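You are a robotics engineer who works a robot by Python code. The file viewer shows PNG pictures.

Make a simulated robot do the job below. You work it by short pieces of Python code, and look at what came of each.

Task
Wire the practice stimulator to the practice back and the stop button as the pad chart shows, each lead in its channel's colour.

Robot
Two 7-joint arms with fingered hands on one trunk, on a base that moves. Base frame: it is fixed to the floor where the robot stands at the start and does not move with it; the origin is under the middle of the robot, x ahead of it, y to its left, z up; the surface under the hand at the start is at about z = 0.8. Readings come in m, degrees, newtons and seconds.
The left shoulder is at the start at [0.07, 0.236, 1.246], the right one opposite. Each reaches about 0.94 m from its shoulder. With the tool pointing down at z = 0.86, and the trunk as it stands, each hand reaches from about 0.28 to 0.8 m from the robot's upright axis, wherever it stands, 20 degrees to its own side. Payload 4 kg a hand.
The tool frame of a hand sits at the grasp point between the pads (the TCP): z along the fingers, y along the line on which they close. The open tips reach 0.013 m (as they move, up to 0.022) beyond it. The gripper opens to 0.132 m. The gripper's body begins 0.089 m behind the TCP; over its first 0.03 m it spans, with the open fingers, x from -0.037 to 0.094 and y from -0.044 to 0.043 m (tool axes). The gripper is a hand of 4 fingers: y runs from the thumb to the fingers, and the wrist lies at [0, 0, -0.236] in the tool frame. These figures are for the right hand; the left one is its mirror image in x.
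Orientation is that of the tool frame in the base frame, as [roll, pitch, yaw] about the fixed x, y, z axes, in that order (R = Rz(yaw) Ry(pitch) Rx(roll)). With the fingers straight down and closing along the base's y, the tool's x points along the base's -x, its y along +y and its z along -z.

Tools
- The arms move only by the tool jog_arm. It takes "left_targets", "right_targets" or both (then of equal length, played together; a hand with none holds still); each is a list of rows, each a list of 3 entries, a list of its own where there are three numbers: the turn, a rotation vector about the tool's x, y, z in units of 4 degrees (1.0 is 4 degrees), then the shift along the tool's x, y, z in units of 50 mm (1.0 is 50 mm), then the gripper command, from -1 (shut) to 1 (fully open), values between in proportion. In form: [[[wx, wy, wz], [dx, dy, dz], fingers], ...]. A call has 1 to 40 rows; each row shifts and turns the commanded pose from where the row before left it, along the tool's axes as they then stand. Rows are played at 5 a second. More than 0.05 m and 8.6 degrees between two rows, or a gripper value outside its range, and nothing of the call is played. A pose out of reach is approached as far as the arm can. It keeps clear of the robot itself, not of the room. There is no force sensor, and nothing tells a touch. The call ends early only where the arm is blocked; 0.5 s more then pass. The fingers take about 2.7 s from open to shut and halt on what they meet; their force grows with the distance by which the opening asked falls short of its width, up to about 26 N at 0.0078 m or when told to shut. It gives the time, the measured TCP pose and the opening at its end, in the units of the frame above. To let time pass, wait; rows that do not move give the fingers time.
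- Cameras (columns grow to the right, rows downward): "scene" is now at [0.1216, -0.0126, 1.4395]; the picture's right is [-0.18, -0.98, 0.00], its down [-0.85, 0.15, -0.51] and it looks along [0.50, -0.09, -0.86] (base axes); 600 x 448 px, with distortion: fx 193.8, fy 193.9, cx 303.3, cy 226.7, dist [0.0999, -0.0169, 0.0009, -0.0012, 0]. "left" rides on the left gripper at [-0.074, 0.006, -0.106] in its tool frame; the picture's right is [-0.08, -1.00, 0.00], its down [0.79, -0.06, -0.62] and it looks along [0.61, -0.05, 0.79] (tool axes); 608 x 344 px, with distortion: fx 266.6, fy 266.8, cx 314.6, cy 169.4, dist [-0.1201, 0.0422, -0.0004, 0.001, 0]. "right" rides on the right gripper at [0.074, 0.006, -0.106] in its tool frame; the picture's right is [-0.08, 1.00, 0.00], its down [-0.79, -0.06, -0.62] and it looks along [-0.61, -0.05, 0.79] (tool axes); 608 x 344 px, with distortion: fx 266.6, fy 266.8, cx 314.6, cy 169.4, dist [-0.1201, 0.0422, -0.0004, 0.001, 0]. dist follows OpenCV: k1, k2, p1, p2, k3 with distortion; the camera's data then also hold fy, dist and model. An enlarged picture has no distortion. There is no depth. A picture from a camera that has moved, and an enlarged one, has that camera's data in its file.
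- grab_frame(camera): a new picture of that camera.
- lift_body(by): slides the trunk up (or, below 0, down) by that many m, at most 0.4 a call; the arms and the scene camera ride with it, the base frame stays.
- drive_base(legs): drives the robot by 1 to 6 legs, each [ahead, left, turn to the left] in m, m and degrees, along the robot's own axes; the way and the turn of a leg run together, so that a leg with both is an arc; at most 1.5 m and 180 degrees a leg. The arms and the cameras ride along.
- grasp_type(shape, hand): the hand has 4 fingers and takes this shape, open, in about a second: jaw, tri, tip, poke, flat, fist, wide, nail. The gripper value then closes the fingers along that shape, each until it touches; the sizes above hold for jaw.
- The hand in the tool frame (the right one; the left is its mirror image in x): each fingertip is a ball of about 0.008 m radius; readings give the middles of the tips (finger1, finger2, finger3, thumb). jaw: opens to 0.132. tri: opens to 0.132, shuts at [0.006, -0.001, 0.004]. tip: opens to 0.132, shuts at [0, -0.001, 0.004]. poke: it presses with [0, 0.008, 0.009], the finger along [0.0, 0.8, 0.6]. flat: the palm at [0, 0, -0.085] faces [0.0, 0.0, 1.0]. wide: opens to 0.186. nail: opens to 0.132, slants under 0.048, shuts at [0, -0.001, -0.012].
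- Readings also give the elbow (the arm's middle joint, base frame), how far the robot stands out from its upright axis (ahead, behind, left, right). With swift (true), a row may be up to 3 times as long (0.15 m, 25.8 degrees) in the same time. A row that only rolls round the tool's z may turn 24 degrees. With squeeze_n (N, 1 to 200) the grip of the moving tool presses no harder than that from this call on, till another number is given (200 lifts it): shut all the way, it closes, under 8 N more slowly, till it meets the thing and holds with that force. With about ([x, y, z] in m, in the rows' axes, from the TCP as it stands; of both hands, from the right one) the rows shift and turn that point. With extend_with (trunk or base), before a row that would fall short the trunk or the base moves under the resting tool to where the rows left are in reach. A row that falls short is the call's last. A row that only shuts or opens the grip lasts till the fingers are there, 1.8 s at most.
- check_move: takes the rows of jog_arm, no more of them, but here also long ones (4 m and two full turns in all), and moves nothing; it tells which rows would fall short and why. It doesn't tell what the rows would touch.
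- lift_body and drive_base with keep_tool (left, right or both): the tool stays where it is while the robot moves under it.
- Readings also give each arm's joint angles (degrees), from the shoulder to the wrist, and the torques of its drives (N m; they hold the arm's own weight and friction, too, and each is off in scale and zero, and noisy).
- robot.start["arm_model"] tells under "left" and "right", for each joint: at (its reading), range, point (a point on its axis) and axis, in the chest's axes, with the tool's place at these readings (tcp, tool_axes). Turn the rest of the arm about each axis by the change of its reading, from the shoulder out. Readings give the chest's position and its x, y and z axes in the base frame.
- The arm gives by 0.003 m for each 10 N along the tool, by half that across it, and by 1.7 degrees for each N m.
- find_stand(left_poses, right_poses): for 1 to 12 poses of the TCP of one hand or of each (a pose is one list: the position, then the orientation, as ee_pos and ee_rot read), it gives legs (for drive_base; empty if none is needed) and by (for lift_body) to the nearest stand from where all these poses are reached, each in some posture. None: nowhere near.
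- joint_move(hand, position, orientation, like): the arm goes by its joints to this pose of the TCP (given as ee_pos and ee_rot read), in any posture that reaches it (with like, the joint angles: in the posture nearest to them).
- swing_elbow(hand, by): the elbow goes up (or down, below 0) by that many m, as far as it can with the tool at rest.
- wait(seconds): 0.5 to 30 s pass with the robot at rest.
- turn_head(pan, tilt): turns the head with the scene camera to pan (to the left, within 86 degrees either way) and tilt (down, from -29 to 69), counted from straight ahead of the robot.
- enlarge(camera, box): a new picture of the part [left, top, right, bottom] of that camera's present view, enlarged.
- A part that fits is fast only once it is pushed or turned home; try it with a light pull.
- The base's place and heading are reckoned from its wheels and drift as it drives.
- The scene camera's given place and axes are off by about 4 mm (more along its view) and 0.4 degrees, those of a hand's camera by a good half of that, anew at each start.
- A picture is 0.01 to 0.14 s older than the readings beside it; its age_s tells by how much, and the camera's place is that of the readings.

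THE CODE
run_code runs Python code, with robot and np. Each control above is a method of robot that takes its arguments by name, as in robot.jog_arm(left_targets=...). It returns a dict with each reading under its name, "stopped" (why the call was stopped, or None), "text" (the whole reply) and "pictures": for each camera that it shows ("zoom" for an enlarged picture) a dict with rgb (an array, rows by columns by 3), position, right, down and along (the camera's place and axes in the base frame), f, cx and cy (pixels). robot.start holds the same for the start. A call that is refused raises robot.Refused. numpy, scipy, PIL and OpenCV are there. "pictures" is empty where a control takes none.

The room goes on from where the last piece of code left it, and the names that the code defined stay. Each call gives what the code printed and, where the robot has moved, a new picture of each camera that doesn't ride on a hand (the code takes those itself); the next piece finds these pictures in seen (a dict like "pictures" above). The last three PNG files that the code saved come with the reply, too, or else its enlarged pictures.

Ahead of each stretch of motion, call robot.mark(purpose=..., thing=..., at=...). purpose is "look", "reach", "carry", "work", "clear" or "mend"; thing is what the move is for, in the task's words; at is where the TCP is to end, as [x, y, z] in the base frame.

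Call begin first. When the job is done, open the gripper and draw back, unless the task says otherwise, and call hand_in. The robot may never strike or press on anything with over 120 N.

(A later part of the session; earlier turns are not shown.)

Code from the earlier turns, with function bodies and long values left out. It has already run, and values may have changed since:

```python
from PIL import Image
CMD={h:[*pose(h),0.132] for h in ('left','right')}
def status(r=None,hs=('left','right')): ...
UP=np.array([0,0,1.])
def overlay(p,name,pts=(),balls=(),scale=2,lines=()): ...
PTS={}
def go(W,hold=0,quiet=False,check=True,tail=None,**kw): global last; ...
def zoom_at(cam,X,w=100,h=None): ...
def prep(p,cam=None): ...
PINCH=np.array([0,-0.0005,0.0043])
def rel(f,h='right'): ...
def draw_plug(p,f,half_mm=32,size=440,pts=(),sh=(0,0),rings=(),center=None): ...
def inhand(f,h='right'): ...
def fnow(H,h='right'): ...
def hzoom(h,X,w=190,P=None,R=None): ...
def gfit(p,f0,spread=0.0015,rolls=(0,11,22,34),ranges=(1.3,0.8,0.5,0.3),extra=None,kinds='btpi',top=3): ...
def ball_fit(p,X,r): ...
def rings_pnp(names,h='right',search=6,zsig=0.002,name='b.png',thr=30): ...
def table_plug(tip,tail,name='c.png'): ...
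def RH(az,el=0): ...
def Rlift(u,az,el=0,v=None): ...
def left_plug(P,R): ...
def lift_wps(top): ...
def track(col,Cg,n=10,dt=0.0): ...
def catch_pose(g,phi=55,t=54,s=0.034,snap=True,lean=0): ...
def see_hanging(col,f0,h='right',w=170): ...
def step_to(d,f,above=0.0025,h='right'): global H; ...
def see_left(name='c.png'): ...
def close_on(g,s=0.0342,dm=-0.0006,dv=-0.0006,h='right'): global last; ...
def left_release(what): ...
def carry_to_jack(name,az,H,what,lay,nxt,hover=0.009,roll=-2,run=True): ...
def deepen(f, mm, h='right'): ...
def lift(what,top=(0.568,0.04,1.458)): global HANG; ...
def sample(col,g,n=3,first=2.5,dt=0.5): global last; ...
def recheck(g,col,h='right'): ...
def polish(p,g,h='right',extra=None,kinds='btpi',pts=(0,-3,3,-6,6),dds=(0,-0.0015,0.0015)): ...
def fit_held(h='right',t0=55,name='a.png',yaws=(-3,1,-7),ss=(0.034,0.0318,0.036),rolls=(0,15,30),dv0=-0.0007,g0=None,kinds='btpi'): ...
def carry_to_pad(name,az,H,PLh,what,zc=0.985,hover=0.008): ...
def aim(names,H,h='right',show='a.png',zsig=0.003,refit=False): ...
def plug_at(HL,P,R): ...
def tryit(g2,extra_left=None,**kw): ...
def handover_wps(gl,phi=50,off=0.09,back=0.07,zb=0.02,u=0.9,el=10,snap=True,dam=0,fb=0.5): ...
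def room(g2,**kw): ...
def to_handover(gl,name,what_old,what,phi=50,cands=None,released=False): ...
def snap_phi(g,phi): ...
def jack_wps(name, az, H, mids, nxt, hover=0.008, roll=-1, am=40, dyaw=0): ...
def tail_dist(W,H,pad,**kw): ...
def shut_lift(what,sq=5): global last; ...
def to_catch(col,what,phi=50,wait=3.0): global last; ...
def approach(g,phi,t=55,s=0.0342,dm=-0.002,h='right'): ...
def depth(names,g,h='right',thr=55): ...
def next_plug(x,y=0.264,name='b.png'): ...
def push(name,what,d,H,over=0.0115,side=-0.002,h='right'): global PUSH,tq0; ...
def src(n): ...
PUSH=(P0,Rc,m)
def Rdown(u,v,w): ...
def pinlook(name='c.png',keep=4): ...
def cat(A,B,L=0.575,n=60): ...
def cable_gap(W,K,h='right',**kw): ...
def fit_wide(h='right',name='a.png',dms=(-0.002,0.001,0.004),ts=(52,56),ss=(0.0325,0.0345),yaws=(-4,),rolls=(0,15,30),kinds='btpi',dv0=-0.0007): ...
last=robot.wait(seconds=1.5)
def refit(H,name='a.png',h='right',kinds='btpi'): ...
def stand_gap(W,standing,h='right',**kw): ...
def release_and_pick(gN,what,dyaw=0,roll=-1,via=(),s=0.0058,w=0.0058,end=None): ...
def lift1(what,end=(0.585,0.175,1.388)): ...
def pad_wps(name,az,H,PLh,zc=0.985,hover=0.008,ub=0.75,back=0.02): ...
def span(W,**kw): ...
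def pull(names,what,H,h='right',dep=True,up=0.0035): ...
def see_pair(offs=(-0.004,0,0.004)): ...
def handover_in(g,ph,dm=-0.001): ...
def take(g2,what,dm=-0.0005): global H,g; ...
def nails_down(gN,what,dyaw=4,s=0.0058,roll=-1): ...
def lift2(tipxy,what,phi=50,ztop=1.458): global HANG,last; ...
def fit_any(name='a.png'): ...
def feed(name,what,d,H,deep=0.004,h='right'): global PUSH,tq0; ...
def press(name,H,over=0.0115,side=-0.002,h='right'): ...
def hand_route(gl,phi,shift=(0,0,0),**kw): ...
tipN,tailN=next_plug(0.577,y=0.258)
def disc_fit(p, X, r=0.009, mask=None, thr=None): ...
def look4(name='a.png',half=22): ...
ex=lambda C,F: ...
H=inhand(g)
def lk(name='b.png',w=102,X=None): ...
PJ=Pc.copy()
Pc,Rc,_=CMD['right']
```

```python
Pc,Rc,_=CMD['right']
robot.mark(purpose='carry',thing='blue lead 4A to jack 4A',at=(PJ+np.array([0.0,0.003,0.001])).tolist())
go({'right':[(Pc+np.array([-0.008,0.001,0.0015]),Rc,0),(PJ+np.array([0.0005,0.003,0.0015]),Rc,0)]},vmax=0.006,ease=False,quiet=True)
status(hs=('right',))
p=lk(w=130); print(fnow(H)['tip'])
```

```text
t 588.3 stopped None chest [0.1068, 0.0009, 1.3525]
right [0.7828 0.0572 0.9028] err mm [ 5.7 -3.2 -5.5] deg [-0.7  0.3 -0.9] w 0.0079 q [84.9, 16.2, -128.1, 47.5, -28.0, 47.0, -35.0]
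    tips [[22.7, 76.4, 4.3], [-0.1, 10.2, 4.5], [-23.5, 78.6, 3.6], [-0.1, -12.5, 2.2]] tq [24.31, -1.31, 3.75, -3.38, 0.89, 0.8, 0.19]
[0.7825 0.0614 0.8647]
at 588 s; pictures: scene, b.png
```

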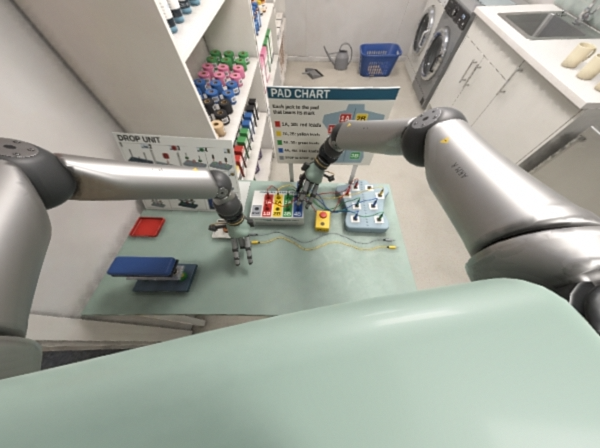

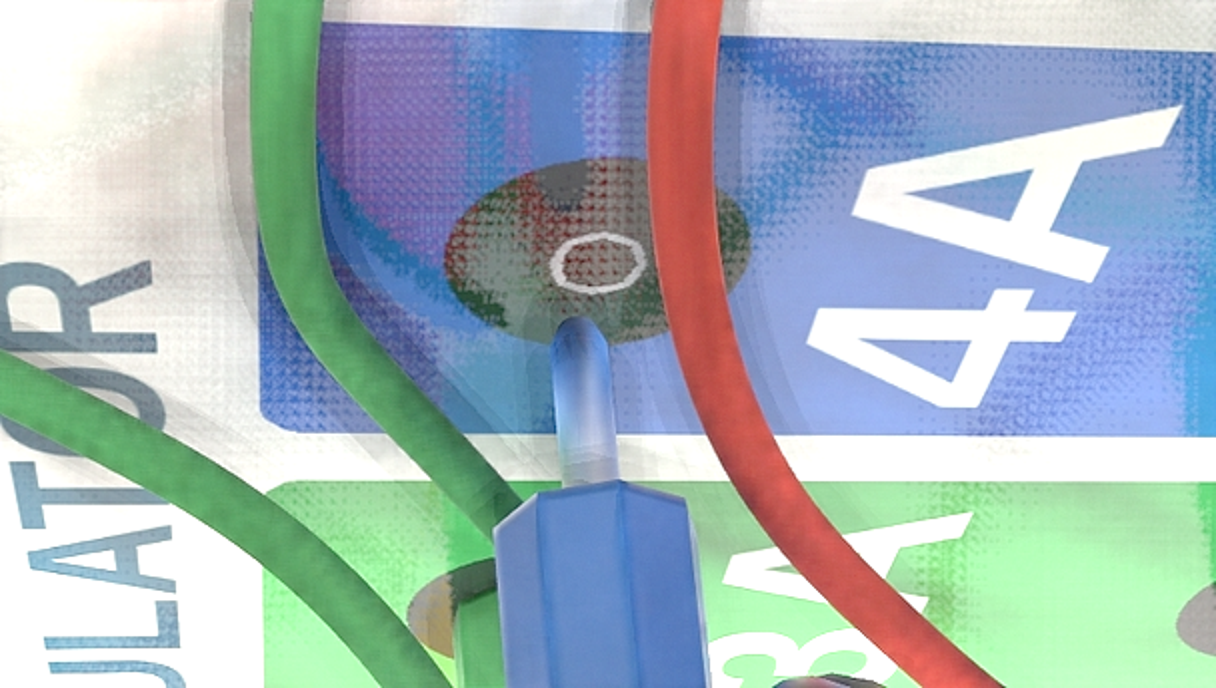

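```python
g=refit(H); H=inhand(g); rel(g)
NB=['J4A','J2B']
Xj,d,f=aim(NB,H)
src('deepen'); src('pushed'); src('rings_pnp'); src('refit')
```

```text
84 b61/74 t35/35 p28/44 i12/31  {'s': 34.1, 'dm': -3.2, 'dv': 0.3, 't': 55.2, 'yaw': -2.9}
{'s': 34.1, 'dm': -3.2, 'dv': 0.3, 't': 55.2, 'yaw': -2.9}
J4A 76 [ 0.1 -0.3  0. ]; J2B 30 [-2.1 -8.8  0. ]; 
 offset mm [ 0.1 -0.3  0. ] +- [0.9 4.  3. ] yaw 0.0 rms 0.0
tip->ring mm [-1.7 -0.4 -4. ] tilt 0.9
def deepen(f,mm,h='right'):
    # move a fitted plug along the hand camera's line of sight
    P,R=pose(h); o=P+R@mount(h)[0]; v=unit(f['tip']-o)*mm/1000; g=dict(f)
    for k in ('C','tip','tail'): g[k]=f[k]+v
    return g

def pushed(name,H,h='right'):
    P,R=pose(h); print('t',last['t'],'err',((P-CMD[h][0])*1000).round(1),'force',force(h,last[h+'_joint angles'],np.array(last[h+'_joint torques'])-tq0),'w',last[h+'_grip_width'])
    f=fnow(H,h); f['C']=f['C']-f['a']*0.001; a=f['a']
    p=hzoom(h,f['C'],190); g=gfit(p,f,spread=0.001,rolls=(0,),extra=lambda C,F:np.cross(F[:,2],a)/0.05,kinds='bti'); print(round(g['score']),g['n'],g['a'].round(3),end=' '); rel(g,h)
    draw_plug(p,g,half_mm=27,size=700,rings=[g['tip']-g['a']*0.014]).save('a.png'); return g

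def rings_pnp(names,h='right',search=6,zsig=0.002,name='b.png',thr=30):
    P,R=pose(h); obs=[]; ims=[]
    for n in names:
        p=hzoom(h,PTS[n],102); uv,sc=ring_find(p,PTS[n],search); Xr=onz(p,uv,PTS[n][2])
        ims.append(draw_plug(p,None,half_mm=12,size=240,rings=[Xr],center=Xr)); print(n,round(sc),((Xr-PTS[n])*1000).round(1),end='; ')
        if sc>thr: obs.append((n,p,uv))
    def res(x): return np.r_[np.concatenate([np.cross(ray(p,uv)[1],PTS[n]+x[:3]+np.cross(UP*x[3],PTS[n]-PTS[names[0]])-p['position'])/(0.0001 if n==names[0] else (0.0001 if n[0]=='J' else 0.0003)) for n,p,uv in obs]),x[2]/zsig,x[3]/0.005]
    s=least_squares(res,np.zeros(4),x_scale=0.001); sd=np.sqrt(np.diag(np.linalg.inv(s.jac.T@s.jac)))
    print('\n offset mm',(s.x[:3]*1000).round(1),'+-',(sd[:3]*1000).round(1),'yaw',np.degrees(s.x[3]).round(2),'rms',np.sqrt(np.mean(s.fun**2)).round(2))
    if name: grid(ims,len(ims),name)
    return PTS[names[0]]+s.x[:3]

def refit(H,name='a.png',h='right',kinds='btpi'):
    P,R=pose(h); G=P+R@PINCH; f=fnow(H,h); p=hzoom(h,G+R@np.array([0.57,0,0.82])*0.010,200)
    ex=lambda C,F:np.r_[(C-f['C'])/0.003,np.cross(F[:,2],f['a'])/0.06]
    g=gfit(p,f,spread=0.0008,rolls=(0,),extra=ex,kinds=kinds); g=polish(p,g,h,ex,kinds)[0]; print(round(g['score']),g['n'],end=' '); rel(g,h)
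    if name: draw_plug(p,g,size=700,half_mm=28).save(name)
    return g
at 588 s; pictures: b.png, a.png
```

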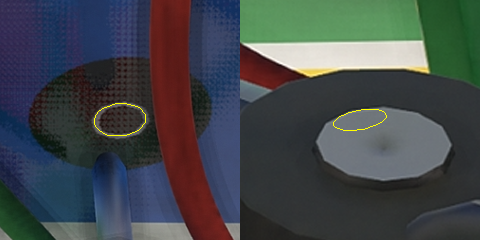

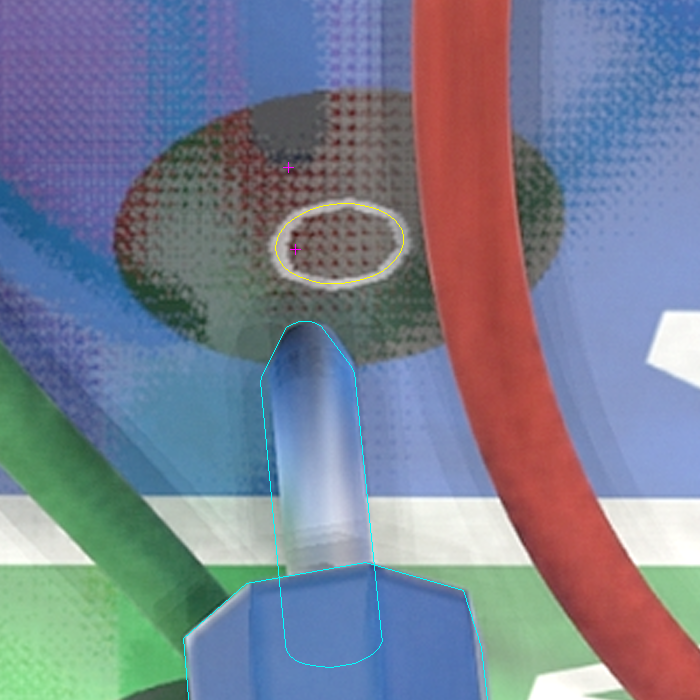

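```python
f=deepen(f,-0.5); step_to(Xj-f['tip'],f,above=0.002)
NB=['J4A']
Xj,d,f=aim(NB,H)
```

```text
J4A 53 [ 0.1 -0.6  0. ]; Traceback (most recent call last):
  File "code314", line 3, in <module>
    Xj,d,f=aim(NB,H)
           ~~~^^^^^^
  File "code149", line 10, in aim
    Xj=rings_pnp(names,h,zsig=zsig,thr=55); f=fnow(H,h); p=hzoom(h,Xj+UP*0.006,102)
  File "code114", line 8, in rings_pnp
    s=least_squares(res,np.zeros(4),x_scale=0.001); sd=np.sqrt(np.diag(np.linalg.inv(s.jac.T@s.jac)))
  File "code114", line 7, in res
    def res(x): return np.r_[np.concatenate([np.cross(ray(p,uv)[1],PTS[n]+x[:3]+np.cross(UP*x[3],PTS[n]-PTS[names[0]])-p['position'])/(0.0001 if n==names[0] else (0.0001 if n[0]=='J' else 0.0003)) for n,p,uv in obs]),x[2]/zsig,x[3]/0.005]
                             ~~~~~~~~~~~~~~^^^^^^^^^^^^^^^^^^^^^^^^^^^^^^^^^^^^^^^^^^^^^^^^^^^^^^^^^^^^^^^^^^^^^^^^^^^^^^^^^^^^^^^^^^^^^^^^^^^^^^^^^^^^^^^^^^^^^^^^^^^^^^^^^^^^^^^^^^^^^^^^^^^^^^^^^^^^^^^^^^^^^^^^^^^^^
ValueError: need at least one array to concatenate
at 589 s; pictures: scene, 1599_zoom.png
```

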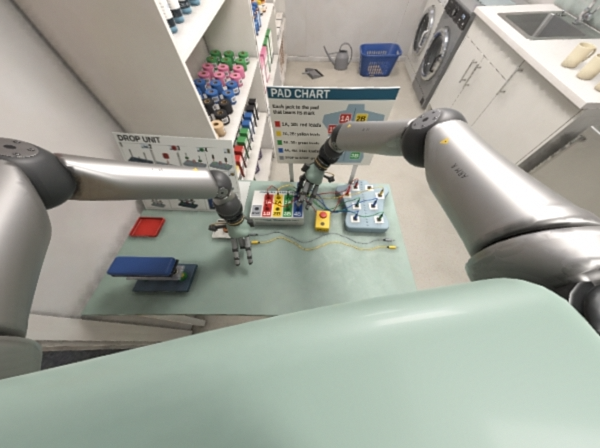

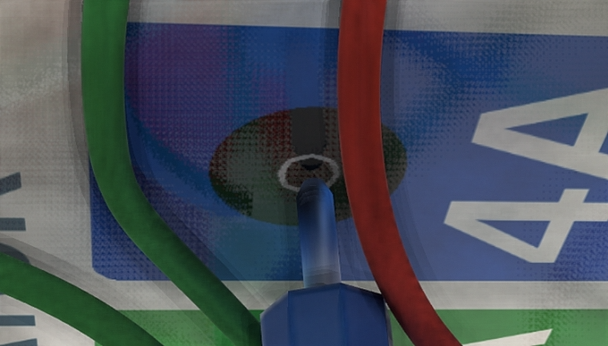

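```python
def aim(names,H,h='right',show='a.png',zsig=0.003,refit=False,thr=50):
    Xj=rings_pnp(names,h,zsig=zsig,thr=thr); f=fnow(H,h); p=hzoom(h,Xj+UP*0.006,102)
    if refit: f=fit_held(g0=f,t0=np.degrees(np.arcsin(H['a'][2])),name=None)
    d=Xj-f['tip']; print('tip->ring mm',(d*1000).round(1),'tilt',np.degrees(np.arccos(-f['a'][2])).round(1))
    refl=f['tip'].copy(); refl[2]=2*Xj[2]-refl[2]
    q=dict(p,rgb=(np.clip(p['rgb']/255.*1.6,0,1)**0.7*255).astype(np.uint8))
    if show: draw_plug(q,f,half_mm=14,size=700,rings=[Xj],pts=[refl,np.r_[f['tip'][:2],Xj[2]]],center=Xj+UP*0.005).save(show)
    return Xj,d,f
Xj,d,f=aim(NB,H,thr=40)
```

```text
J4A 51 [ 0.1 -0.6  0. ]; 
 offset mm [ 0.1 -0.6 -0. ] +- [0.8 4.2 3. ] yaw 0.0 rms 0.0
tip->ring mm [ 0.2  0.4 -1.1] tilt 0.9
at 589 s; pictures: b.png, a.png
```

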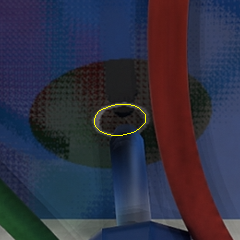

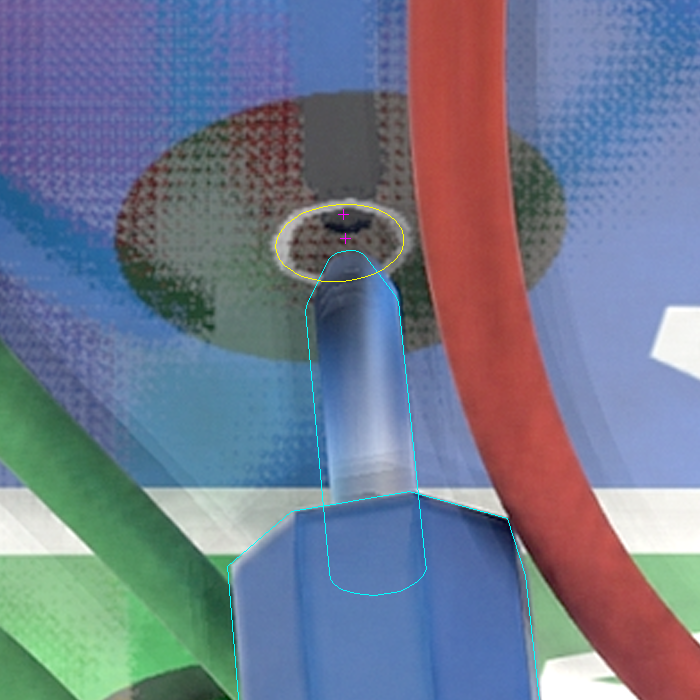

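```python
f=deepen(f,0.3); d=Xj-f['tip']; print(d)
what='blue lead 4A into jack 4A'
g=feed('J4A',what,d,H)
```

```text
[ 0.0002  0.0001 -0.001 ]
t 590.1 err [ 4.8 -2.5 -5.6] force [-0.3 -1.  -0.4] w 0.008
65 b54/63 t33/34 p0/0 i26/38  [ 0.017  0.029 -0.999] {'s': 33.3, 'dm': -1.3, 'dv': 0.2, 't': 57.3, 'yaw': -4.1}
at 590 s; pictures: scene, a.png, c.png
```

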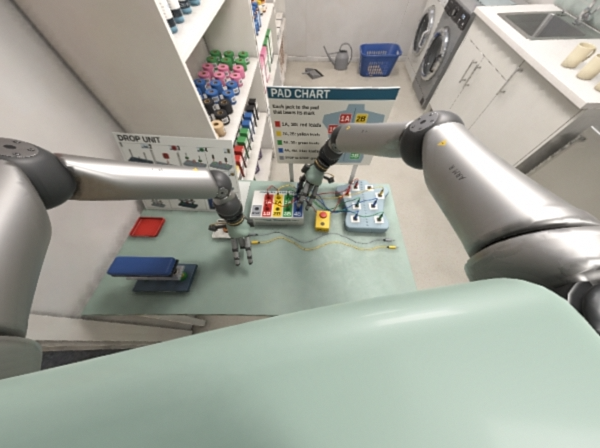

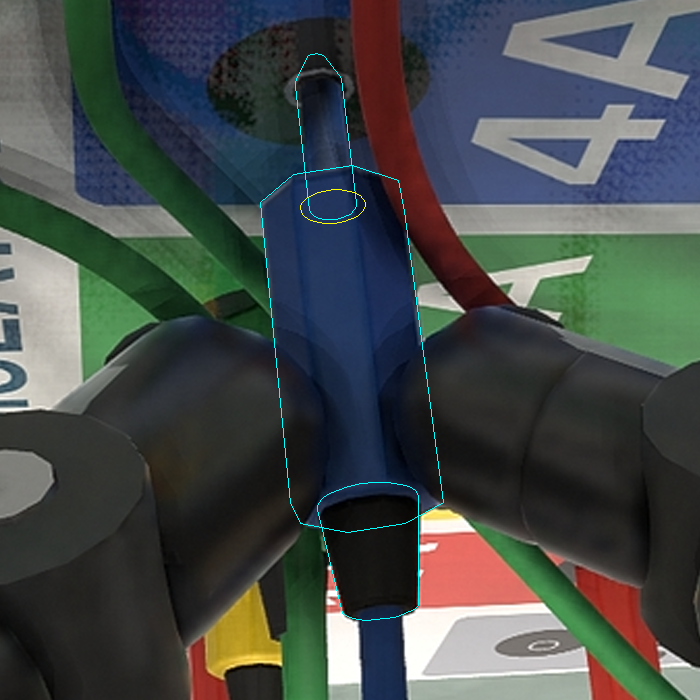

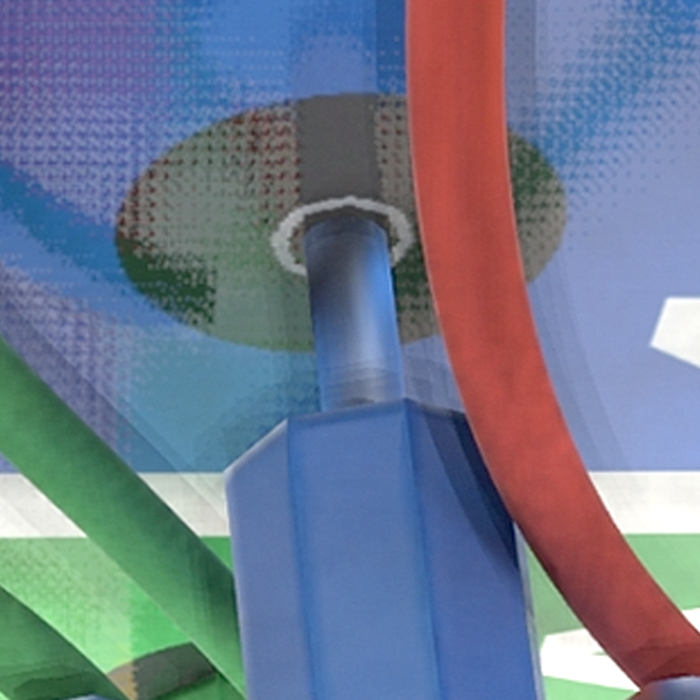

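```python
H=inhand(g)
g=press('J4A',H,side=-0.0005)
p=lk('c.png',w=102)
status(hs=('right',))
```

```text
t 591.7 err [  6.8 -12.1  -5.7] force [-0.6  9.  -2.8] w 0.0055
16 b22/38 t14/18 p0/0 i8/15  [ 0.041  0.003 -0.999] {'s': 25.4, 'dm': 8.9, 'dv': -0.1, 't': 55.6, 'yaw': -5.2}
t 591.7 stopped None chest [0.1073, -0.0013, 1.3527]
right [0.7824 0.0478 0.8739] err mm [  6.8 -12.1  -5.7] deg [-0.9  0.5 -1.1] w 0.0055 q [81.3, 14.8, -129.0, 42.9, -26.4, 48.0, -35.8]
    tips [[23.4, 77.5, 3.7], [0.0, 2.3, 2.8], [-23.1, 79.1, 2.8], [-0.5, -5.6, -0.4]] tq [22.68, -7.9, 5.77, -1.17, 2.52, 1.2, 0.2]
at 592 s; pictures: scene, a.png, c.png
```

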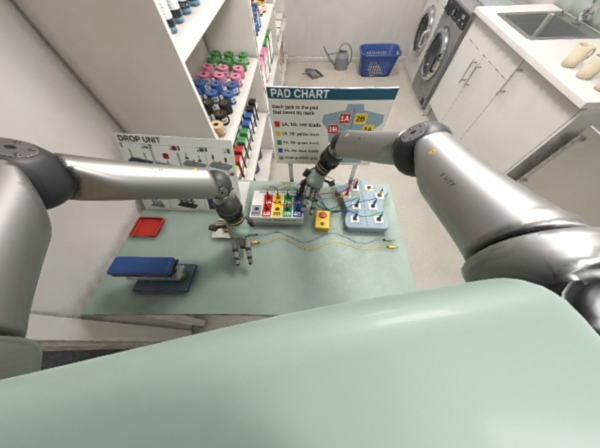

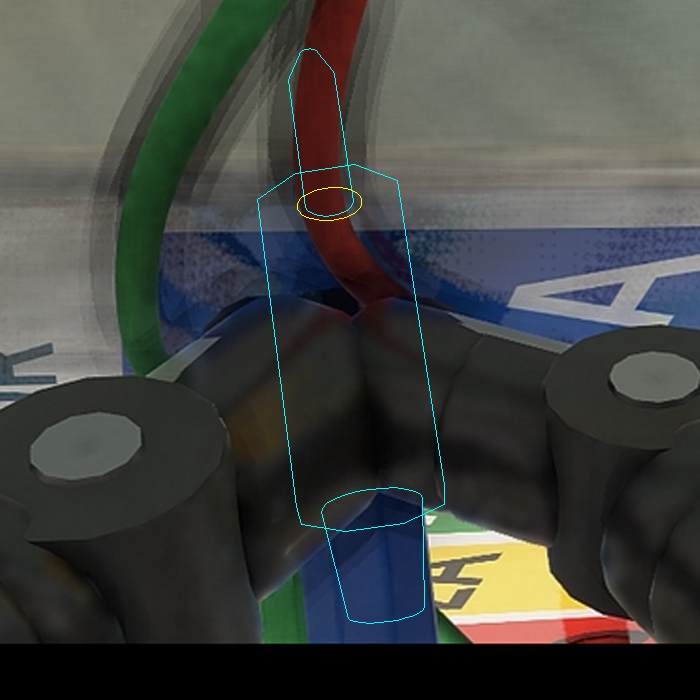

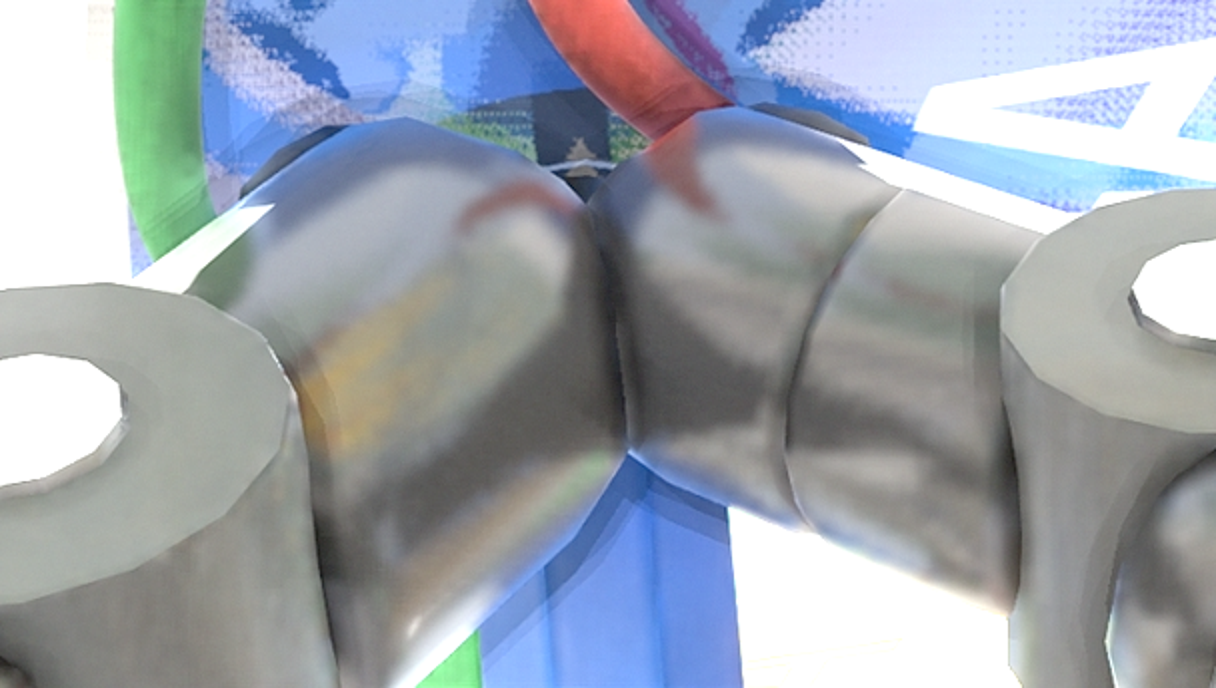

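```python
p3=prep(zoom_at('scene',PTS['J4A']+UP*0.02,40),'scene'); q=dict(p3,rgb=(np.clip(p3['rgb']/255.*1.3,0,1)**0.7*255).astype(np.uint8))
J=PTS['J4A']; overlay(q,'c.png',pts=[J]+[J+UP*z for z in (0.01,0.02,0.03,0.04,0.05)],scale=2)
p=lk('b.png',w=220,X=J+UP*0.025)
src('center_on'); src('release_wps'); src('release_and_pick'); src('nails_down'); print(PINCH)
```

```text
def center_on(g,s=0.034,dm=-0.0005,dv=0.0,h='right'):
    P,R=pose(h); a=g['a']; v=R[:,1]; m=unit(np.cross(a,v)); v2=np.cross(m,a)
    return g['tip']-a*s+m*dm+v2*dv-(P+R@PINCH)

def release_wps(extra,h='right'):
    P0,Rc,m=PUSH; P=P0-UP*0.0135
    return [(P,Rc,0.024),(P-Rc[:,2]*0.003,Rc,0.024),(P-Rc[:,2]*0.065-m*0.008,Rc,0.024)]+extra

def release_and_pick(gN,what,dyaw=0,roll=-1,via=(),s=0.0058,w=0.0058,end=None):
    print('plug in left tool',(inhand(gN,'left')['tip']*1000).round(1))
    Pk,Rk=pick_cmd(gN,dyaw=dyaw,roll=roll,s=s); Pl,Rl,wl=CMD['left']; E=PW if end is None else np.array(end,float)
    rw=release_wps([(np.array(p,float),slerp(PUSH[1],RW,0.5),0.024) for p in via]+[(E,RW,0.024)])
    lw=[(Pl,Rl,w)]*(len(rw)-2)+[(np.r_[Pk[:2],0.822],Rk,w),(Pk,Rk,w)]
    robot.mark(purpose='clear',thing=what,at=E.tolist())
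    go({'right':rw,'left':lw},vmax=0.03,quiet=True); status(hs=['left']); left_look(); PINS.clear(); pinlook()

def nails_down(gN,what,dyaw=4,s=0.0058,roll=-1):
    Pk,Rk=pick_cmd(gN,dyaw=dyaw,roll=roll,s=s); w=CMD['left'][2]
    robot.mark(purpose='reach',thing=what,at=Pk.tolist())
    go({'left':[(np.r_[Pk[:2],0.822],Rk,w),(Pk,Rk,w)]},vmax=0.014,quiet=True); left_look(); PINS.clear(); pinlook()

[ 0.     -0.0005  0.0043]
at 592 s; pictures: c.png, b.png
```

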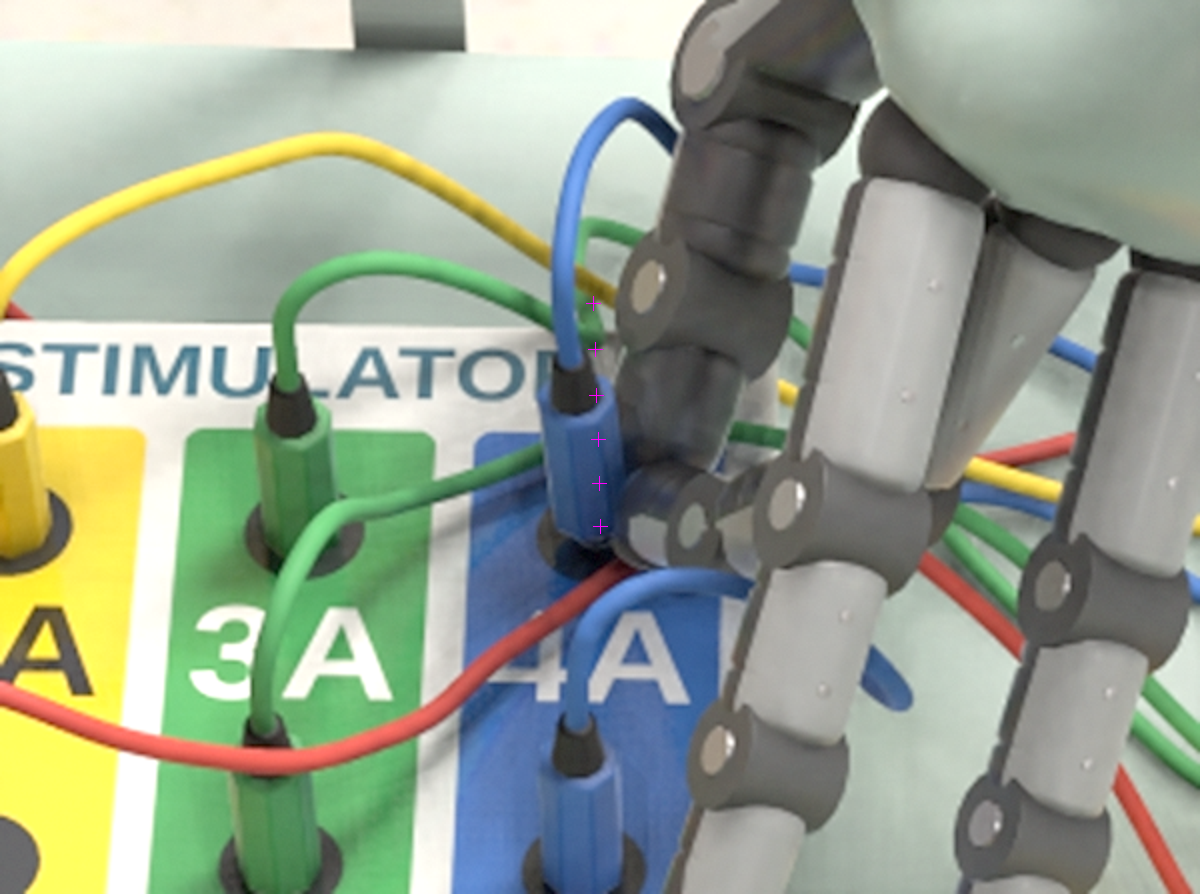

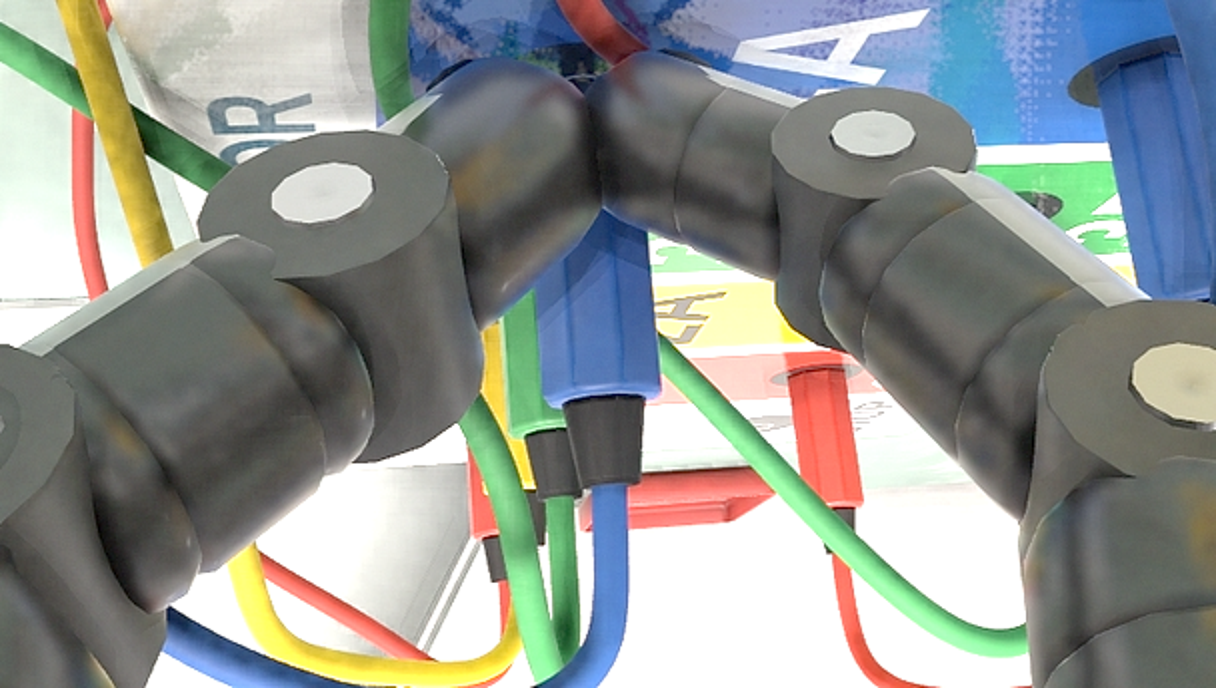

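```python
P0,Rc,m=PUSH; Pc=CMD['right'][0].copy(); print(m,Pc-P0)
E=P0-UP*0.0085+m*0.001
robot.mark(purpose='mend',thing='blue lead 4A in jack 4A',at=E.tolist())
go({'right':[(Pc-m*0.009+UP*0.002,Rc,0.0),(Pc-m*0.010+UP*0.004,Rc,0.024),(E-m*0.006,Rc,0.024),(E,Rc,0.024)]},vmax=0.008,quiet=True)
status(hs=('right',))
J=PTS['J4A']
f=dict(fnow(H)); a=-UP; tip=J-UP*0.0095; dC=np.linalg.norm(f['C']-f['tip']); print(dC)
p=hzoom('right',J+UP*0.018,190)
f['C']=tip+UP*dC
g=gfit(p,f,spread=0.0015,rolls=(0,),extra=lambda C,F:np.cross(F[:,2],a)/0.05,kinds='btpi'); print(round(g['score']),g['n'],g['a'].round(3),g['tip']-J); rel(g)
draw_plug(p,g,half_mm=30,size=800,rings=[J]).save('a.png')
```

```text
[-0.2338  0.9723 -0.    ] [ 0.0001 -0.0005 -0.0255]
t 593.6 stopped None chest [0.1069, 0.0011, 1.3528]
right [0.7791 0.0563 0.8905] err mm [ 3.9 -5.1 -6.1] deg [-0.8  0.5 -0.7] w 0.0227 q [83.3, 15.7, -128.1, 46.2, -27.5, 46.8, -35.5]
    tips [[23.0, 102.8, -12.1], [-0.2, 19.8, 5.5], [-22.9, 98.0, -7.9], [0.3, -22.4, 4.3]] tq [24.02, -1.72, 3.82, -3.09, 0.91, 0.55, 0.26]
0.026749999999999934
96 b88/90 t33/36 p5/12 i22/39  [ 0.008 -0.022 -1.   ] [-0.0004 -0.002  -0.0073]
{'s': 33.0, 'dm': -1.9, 'dv': 1.5, 't': 54.8, 'yaw': -3.0}
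at 594 s; pictures: scene, a.png
```

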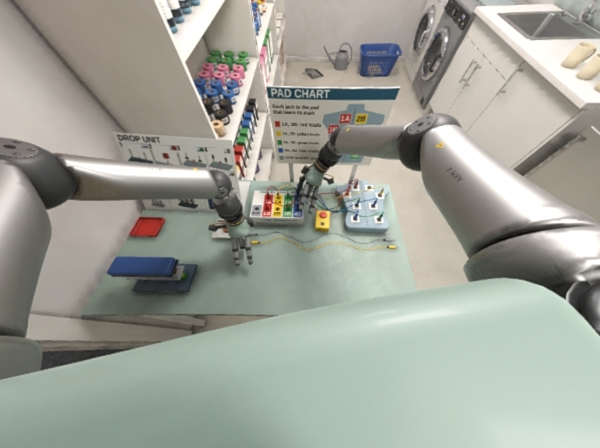

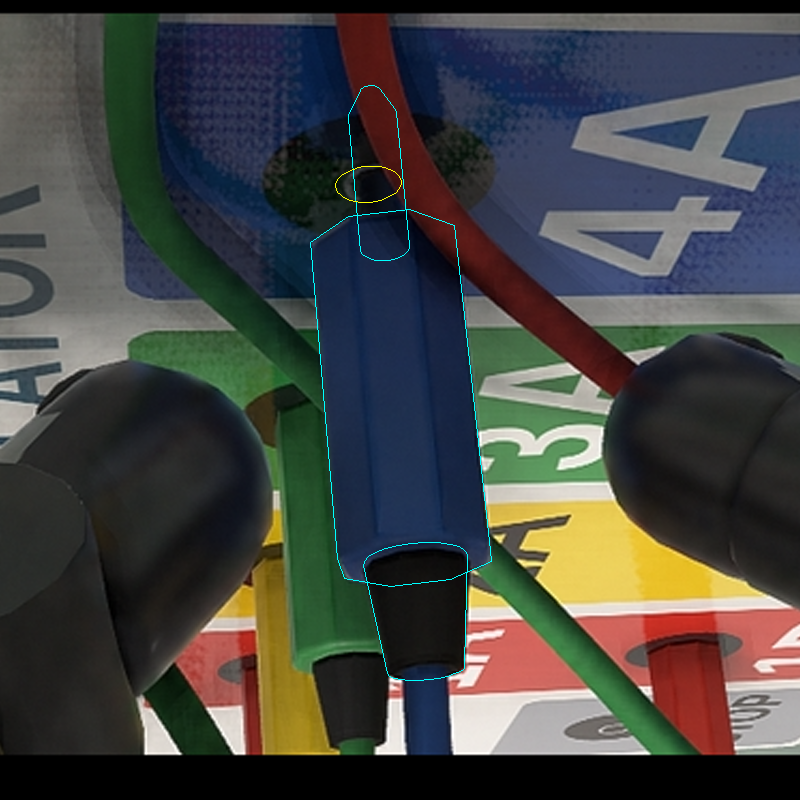

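```python
p=lk('b.png',w=102,X=J+UP*0.006)
p3=prep(zoom_at('scene',PTS['J4A']+UP*0.01,34),'scene'); q=dict(p3,rgb=(np.clip(p3['rgb']/255.*1.3,0,1)**0.7*255).astype(np.uint8))
overlay(q,'c.png',pts=[J],scale=2)
```

```text
at 594 s; pictures: b.png, c.png
```

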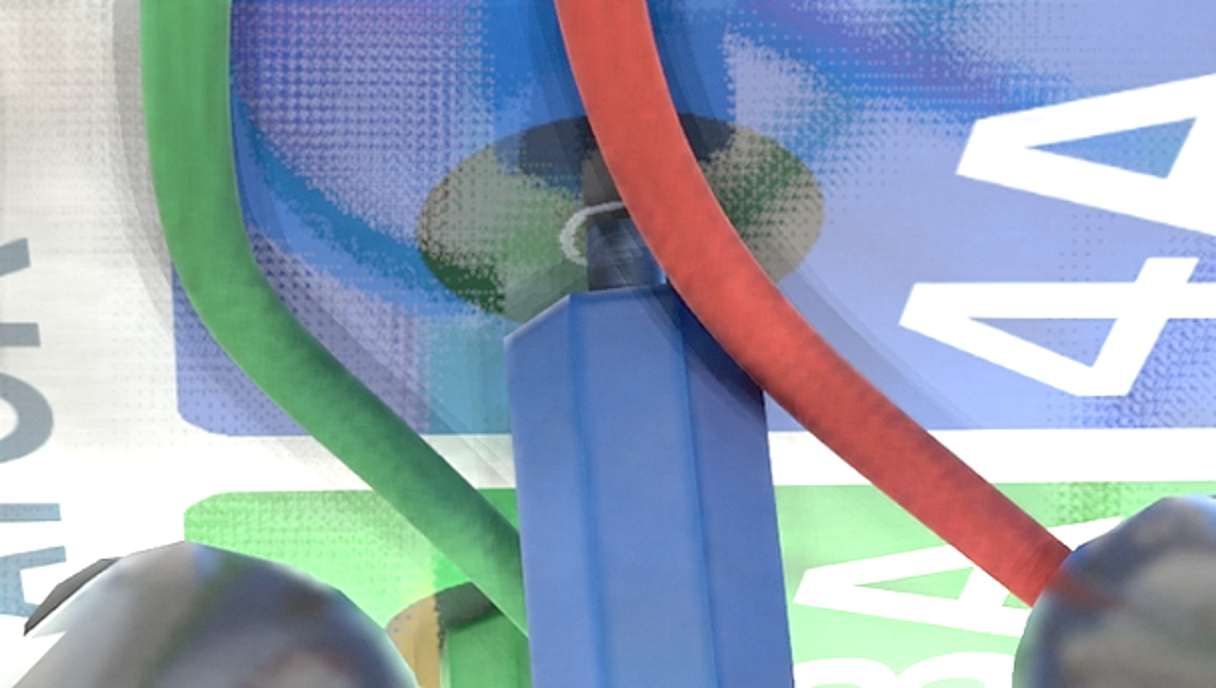

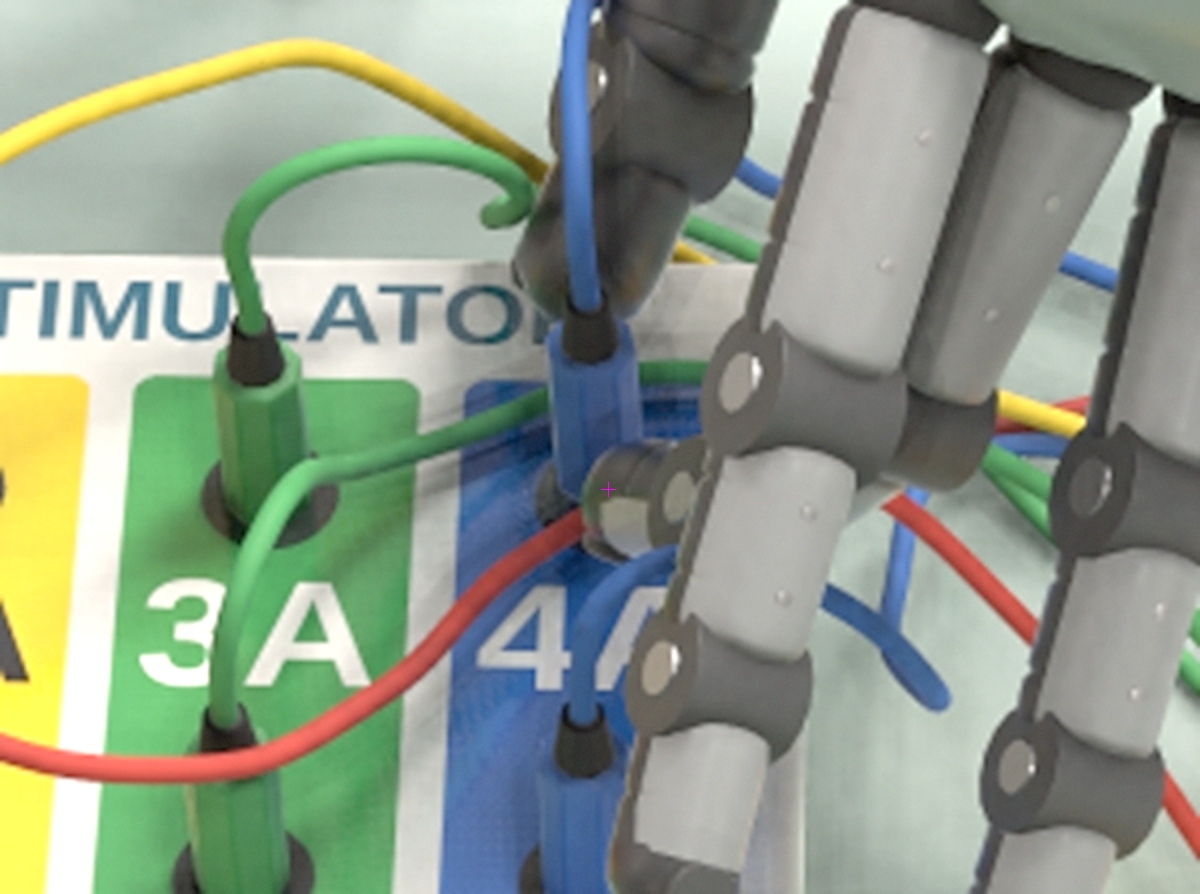

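```python
close_on(g,s=0.0345,dm=0.0003,dv=0.0)
g=refit(inhand(g)); H=inhand(g); status(hs=('right',))
```

```text
shift [0.9 2.6 1.4]
t 596.0 w 0.0052
77 b68/81 t34/34 p10/21 i22/37  {'s': 34.2, 'dm': 0.5, 'dv': -1.5, 't': 56.7, 'yaw': -5.1}
t 596.0 stopped None chest [0.1084, 0.0007, 1.3535]
right [0.7805 0.0592 0.8904] err mm [ 4.4 -4.8 -7.6] deg [-0.8  0.5 -0.7] w 0.0052 q [83.4, 15.4, -128.0, 46.2, -27.7, 46.7, -35.3]
    tips [[22.9, 81.5, 2.7], [-0.3, 11.0, 5.6], [-23.5, 85.4, 1.2], [0.3, -11.0, 2.6]] tq [25.0, -1.22, 4.17, -2.21, 0.85, 1.29, 0.17]
at 596 s; pictures: scene, a.png
```

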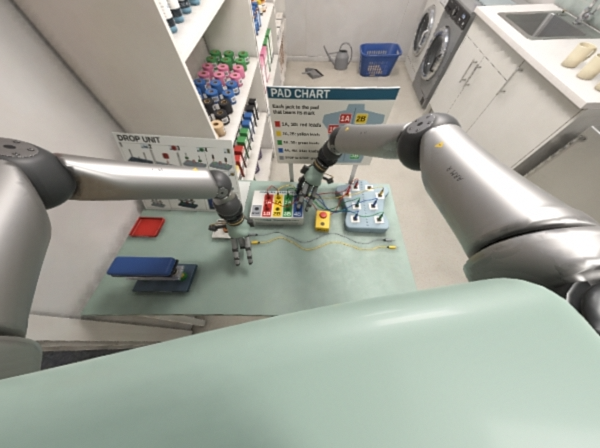

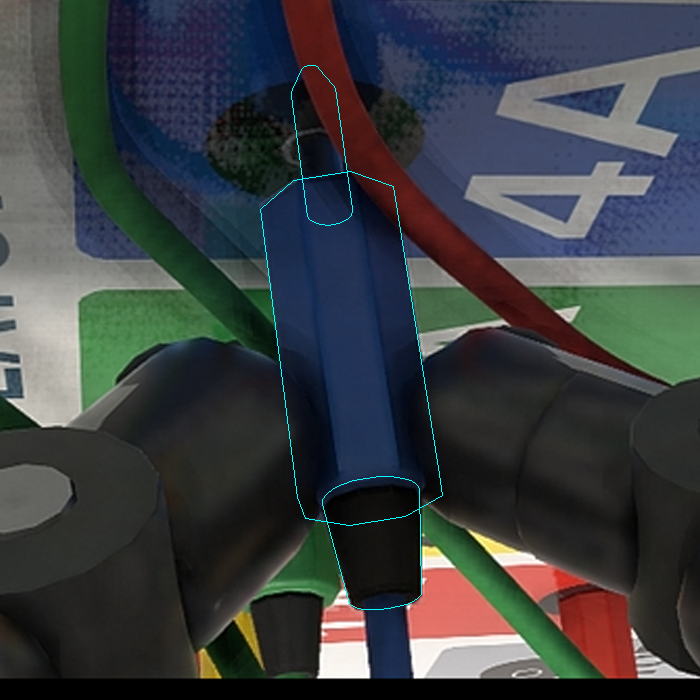

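```python
Pc,Rc,_=CMD['right']; PUSH=(Pc+UP*0.0071,Rc,m); tq0=np.array(last['right_joint torques'])
robot.mark(purpose='work',thing=what,at=(PUSH[0]-UP*0.014).tolist())
g=press('J4A',H,over=0.0110,side=-0.001)
p=lk('c.png',w=102,X=J+UP*0.006)
```

```text
t 597.2 err [ 6.1 -3.2  3.2] force [  2.5   0.5 -20.1] w 0.0056
64 b54/76 t31/36 p0/0 i24/34  [ 0.029  0.021 -0.999] {'s': 32.9, 'dm': 0.3, 'dv': -1.9, 't': 56.2, 'yaw': -4.3}
at 597 s; pictures: scene, a.png, c.png
```

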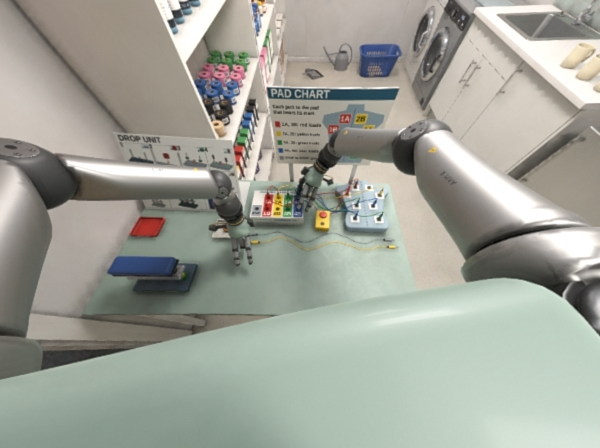

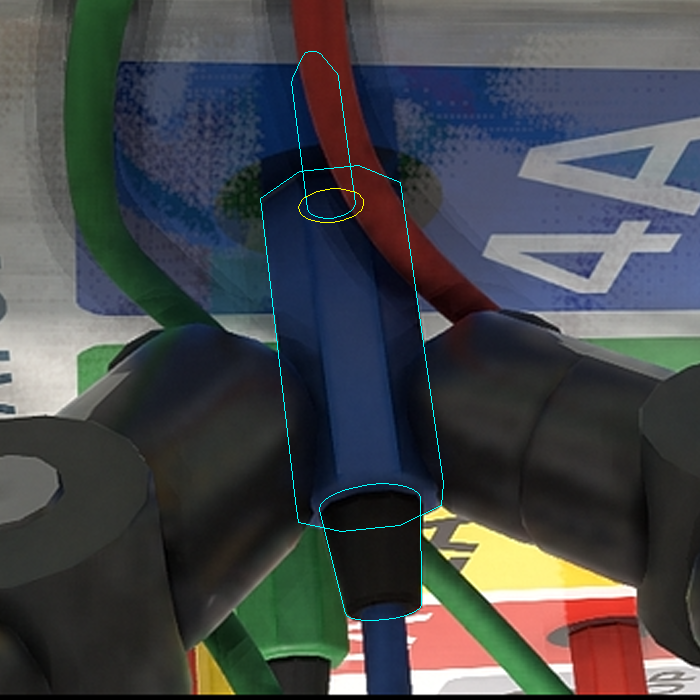

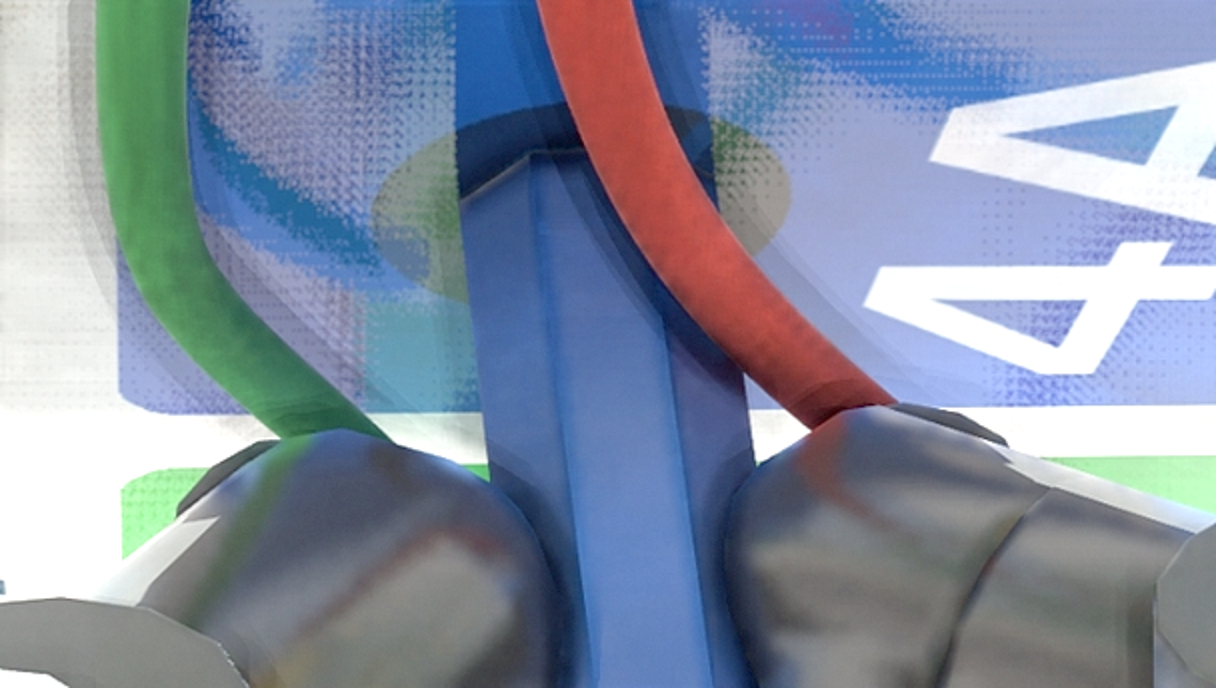

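```python
H=inhand(g)
g=pull(NB,what,H,dep=False,up=0.003)
p=lk('c.png',w=102,X=J+UP*0.006)
print(tipN,tailN)
gN=table_plug(tipN,tailN); print(gN['tip'],gN['a'])
```

```text
t 598.1 err [ 4.5 -5.2 -7.7] force [-1.4 -0.6  3.9] w 0.0057
65 b54/71 t33/33 p0/0 i26/29  [ 0.036  0.039 -0.999] {'s': 34.6, 'dm': -0.2, 'dv': -1.5, 't': 57.5, 'yaw': -5.5}
[0.5762 0.2616 0.8052] [0.5798 0.2139 0.8052]
table plug 88 b64/67 t20/20 p39/46 i6/19  tip [0.5772 0.259  0.8031] a [-0.076  0.997 -0.015]
[0.5772 0.259  0.8031] [-0.0756  0.997  -0.0145]
at 598 s; pictures: scene, a.png, c.png
```

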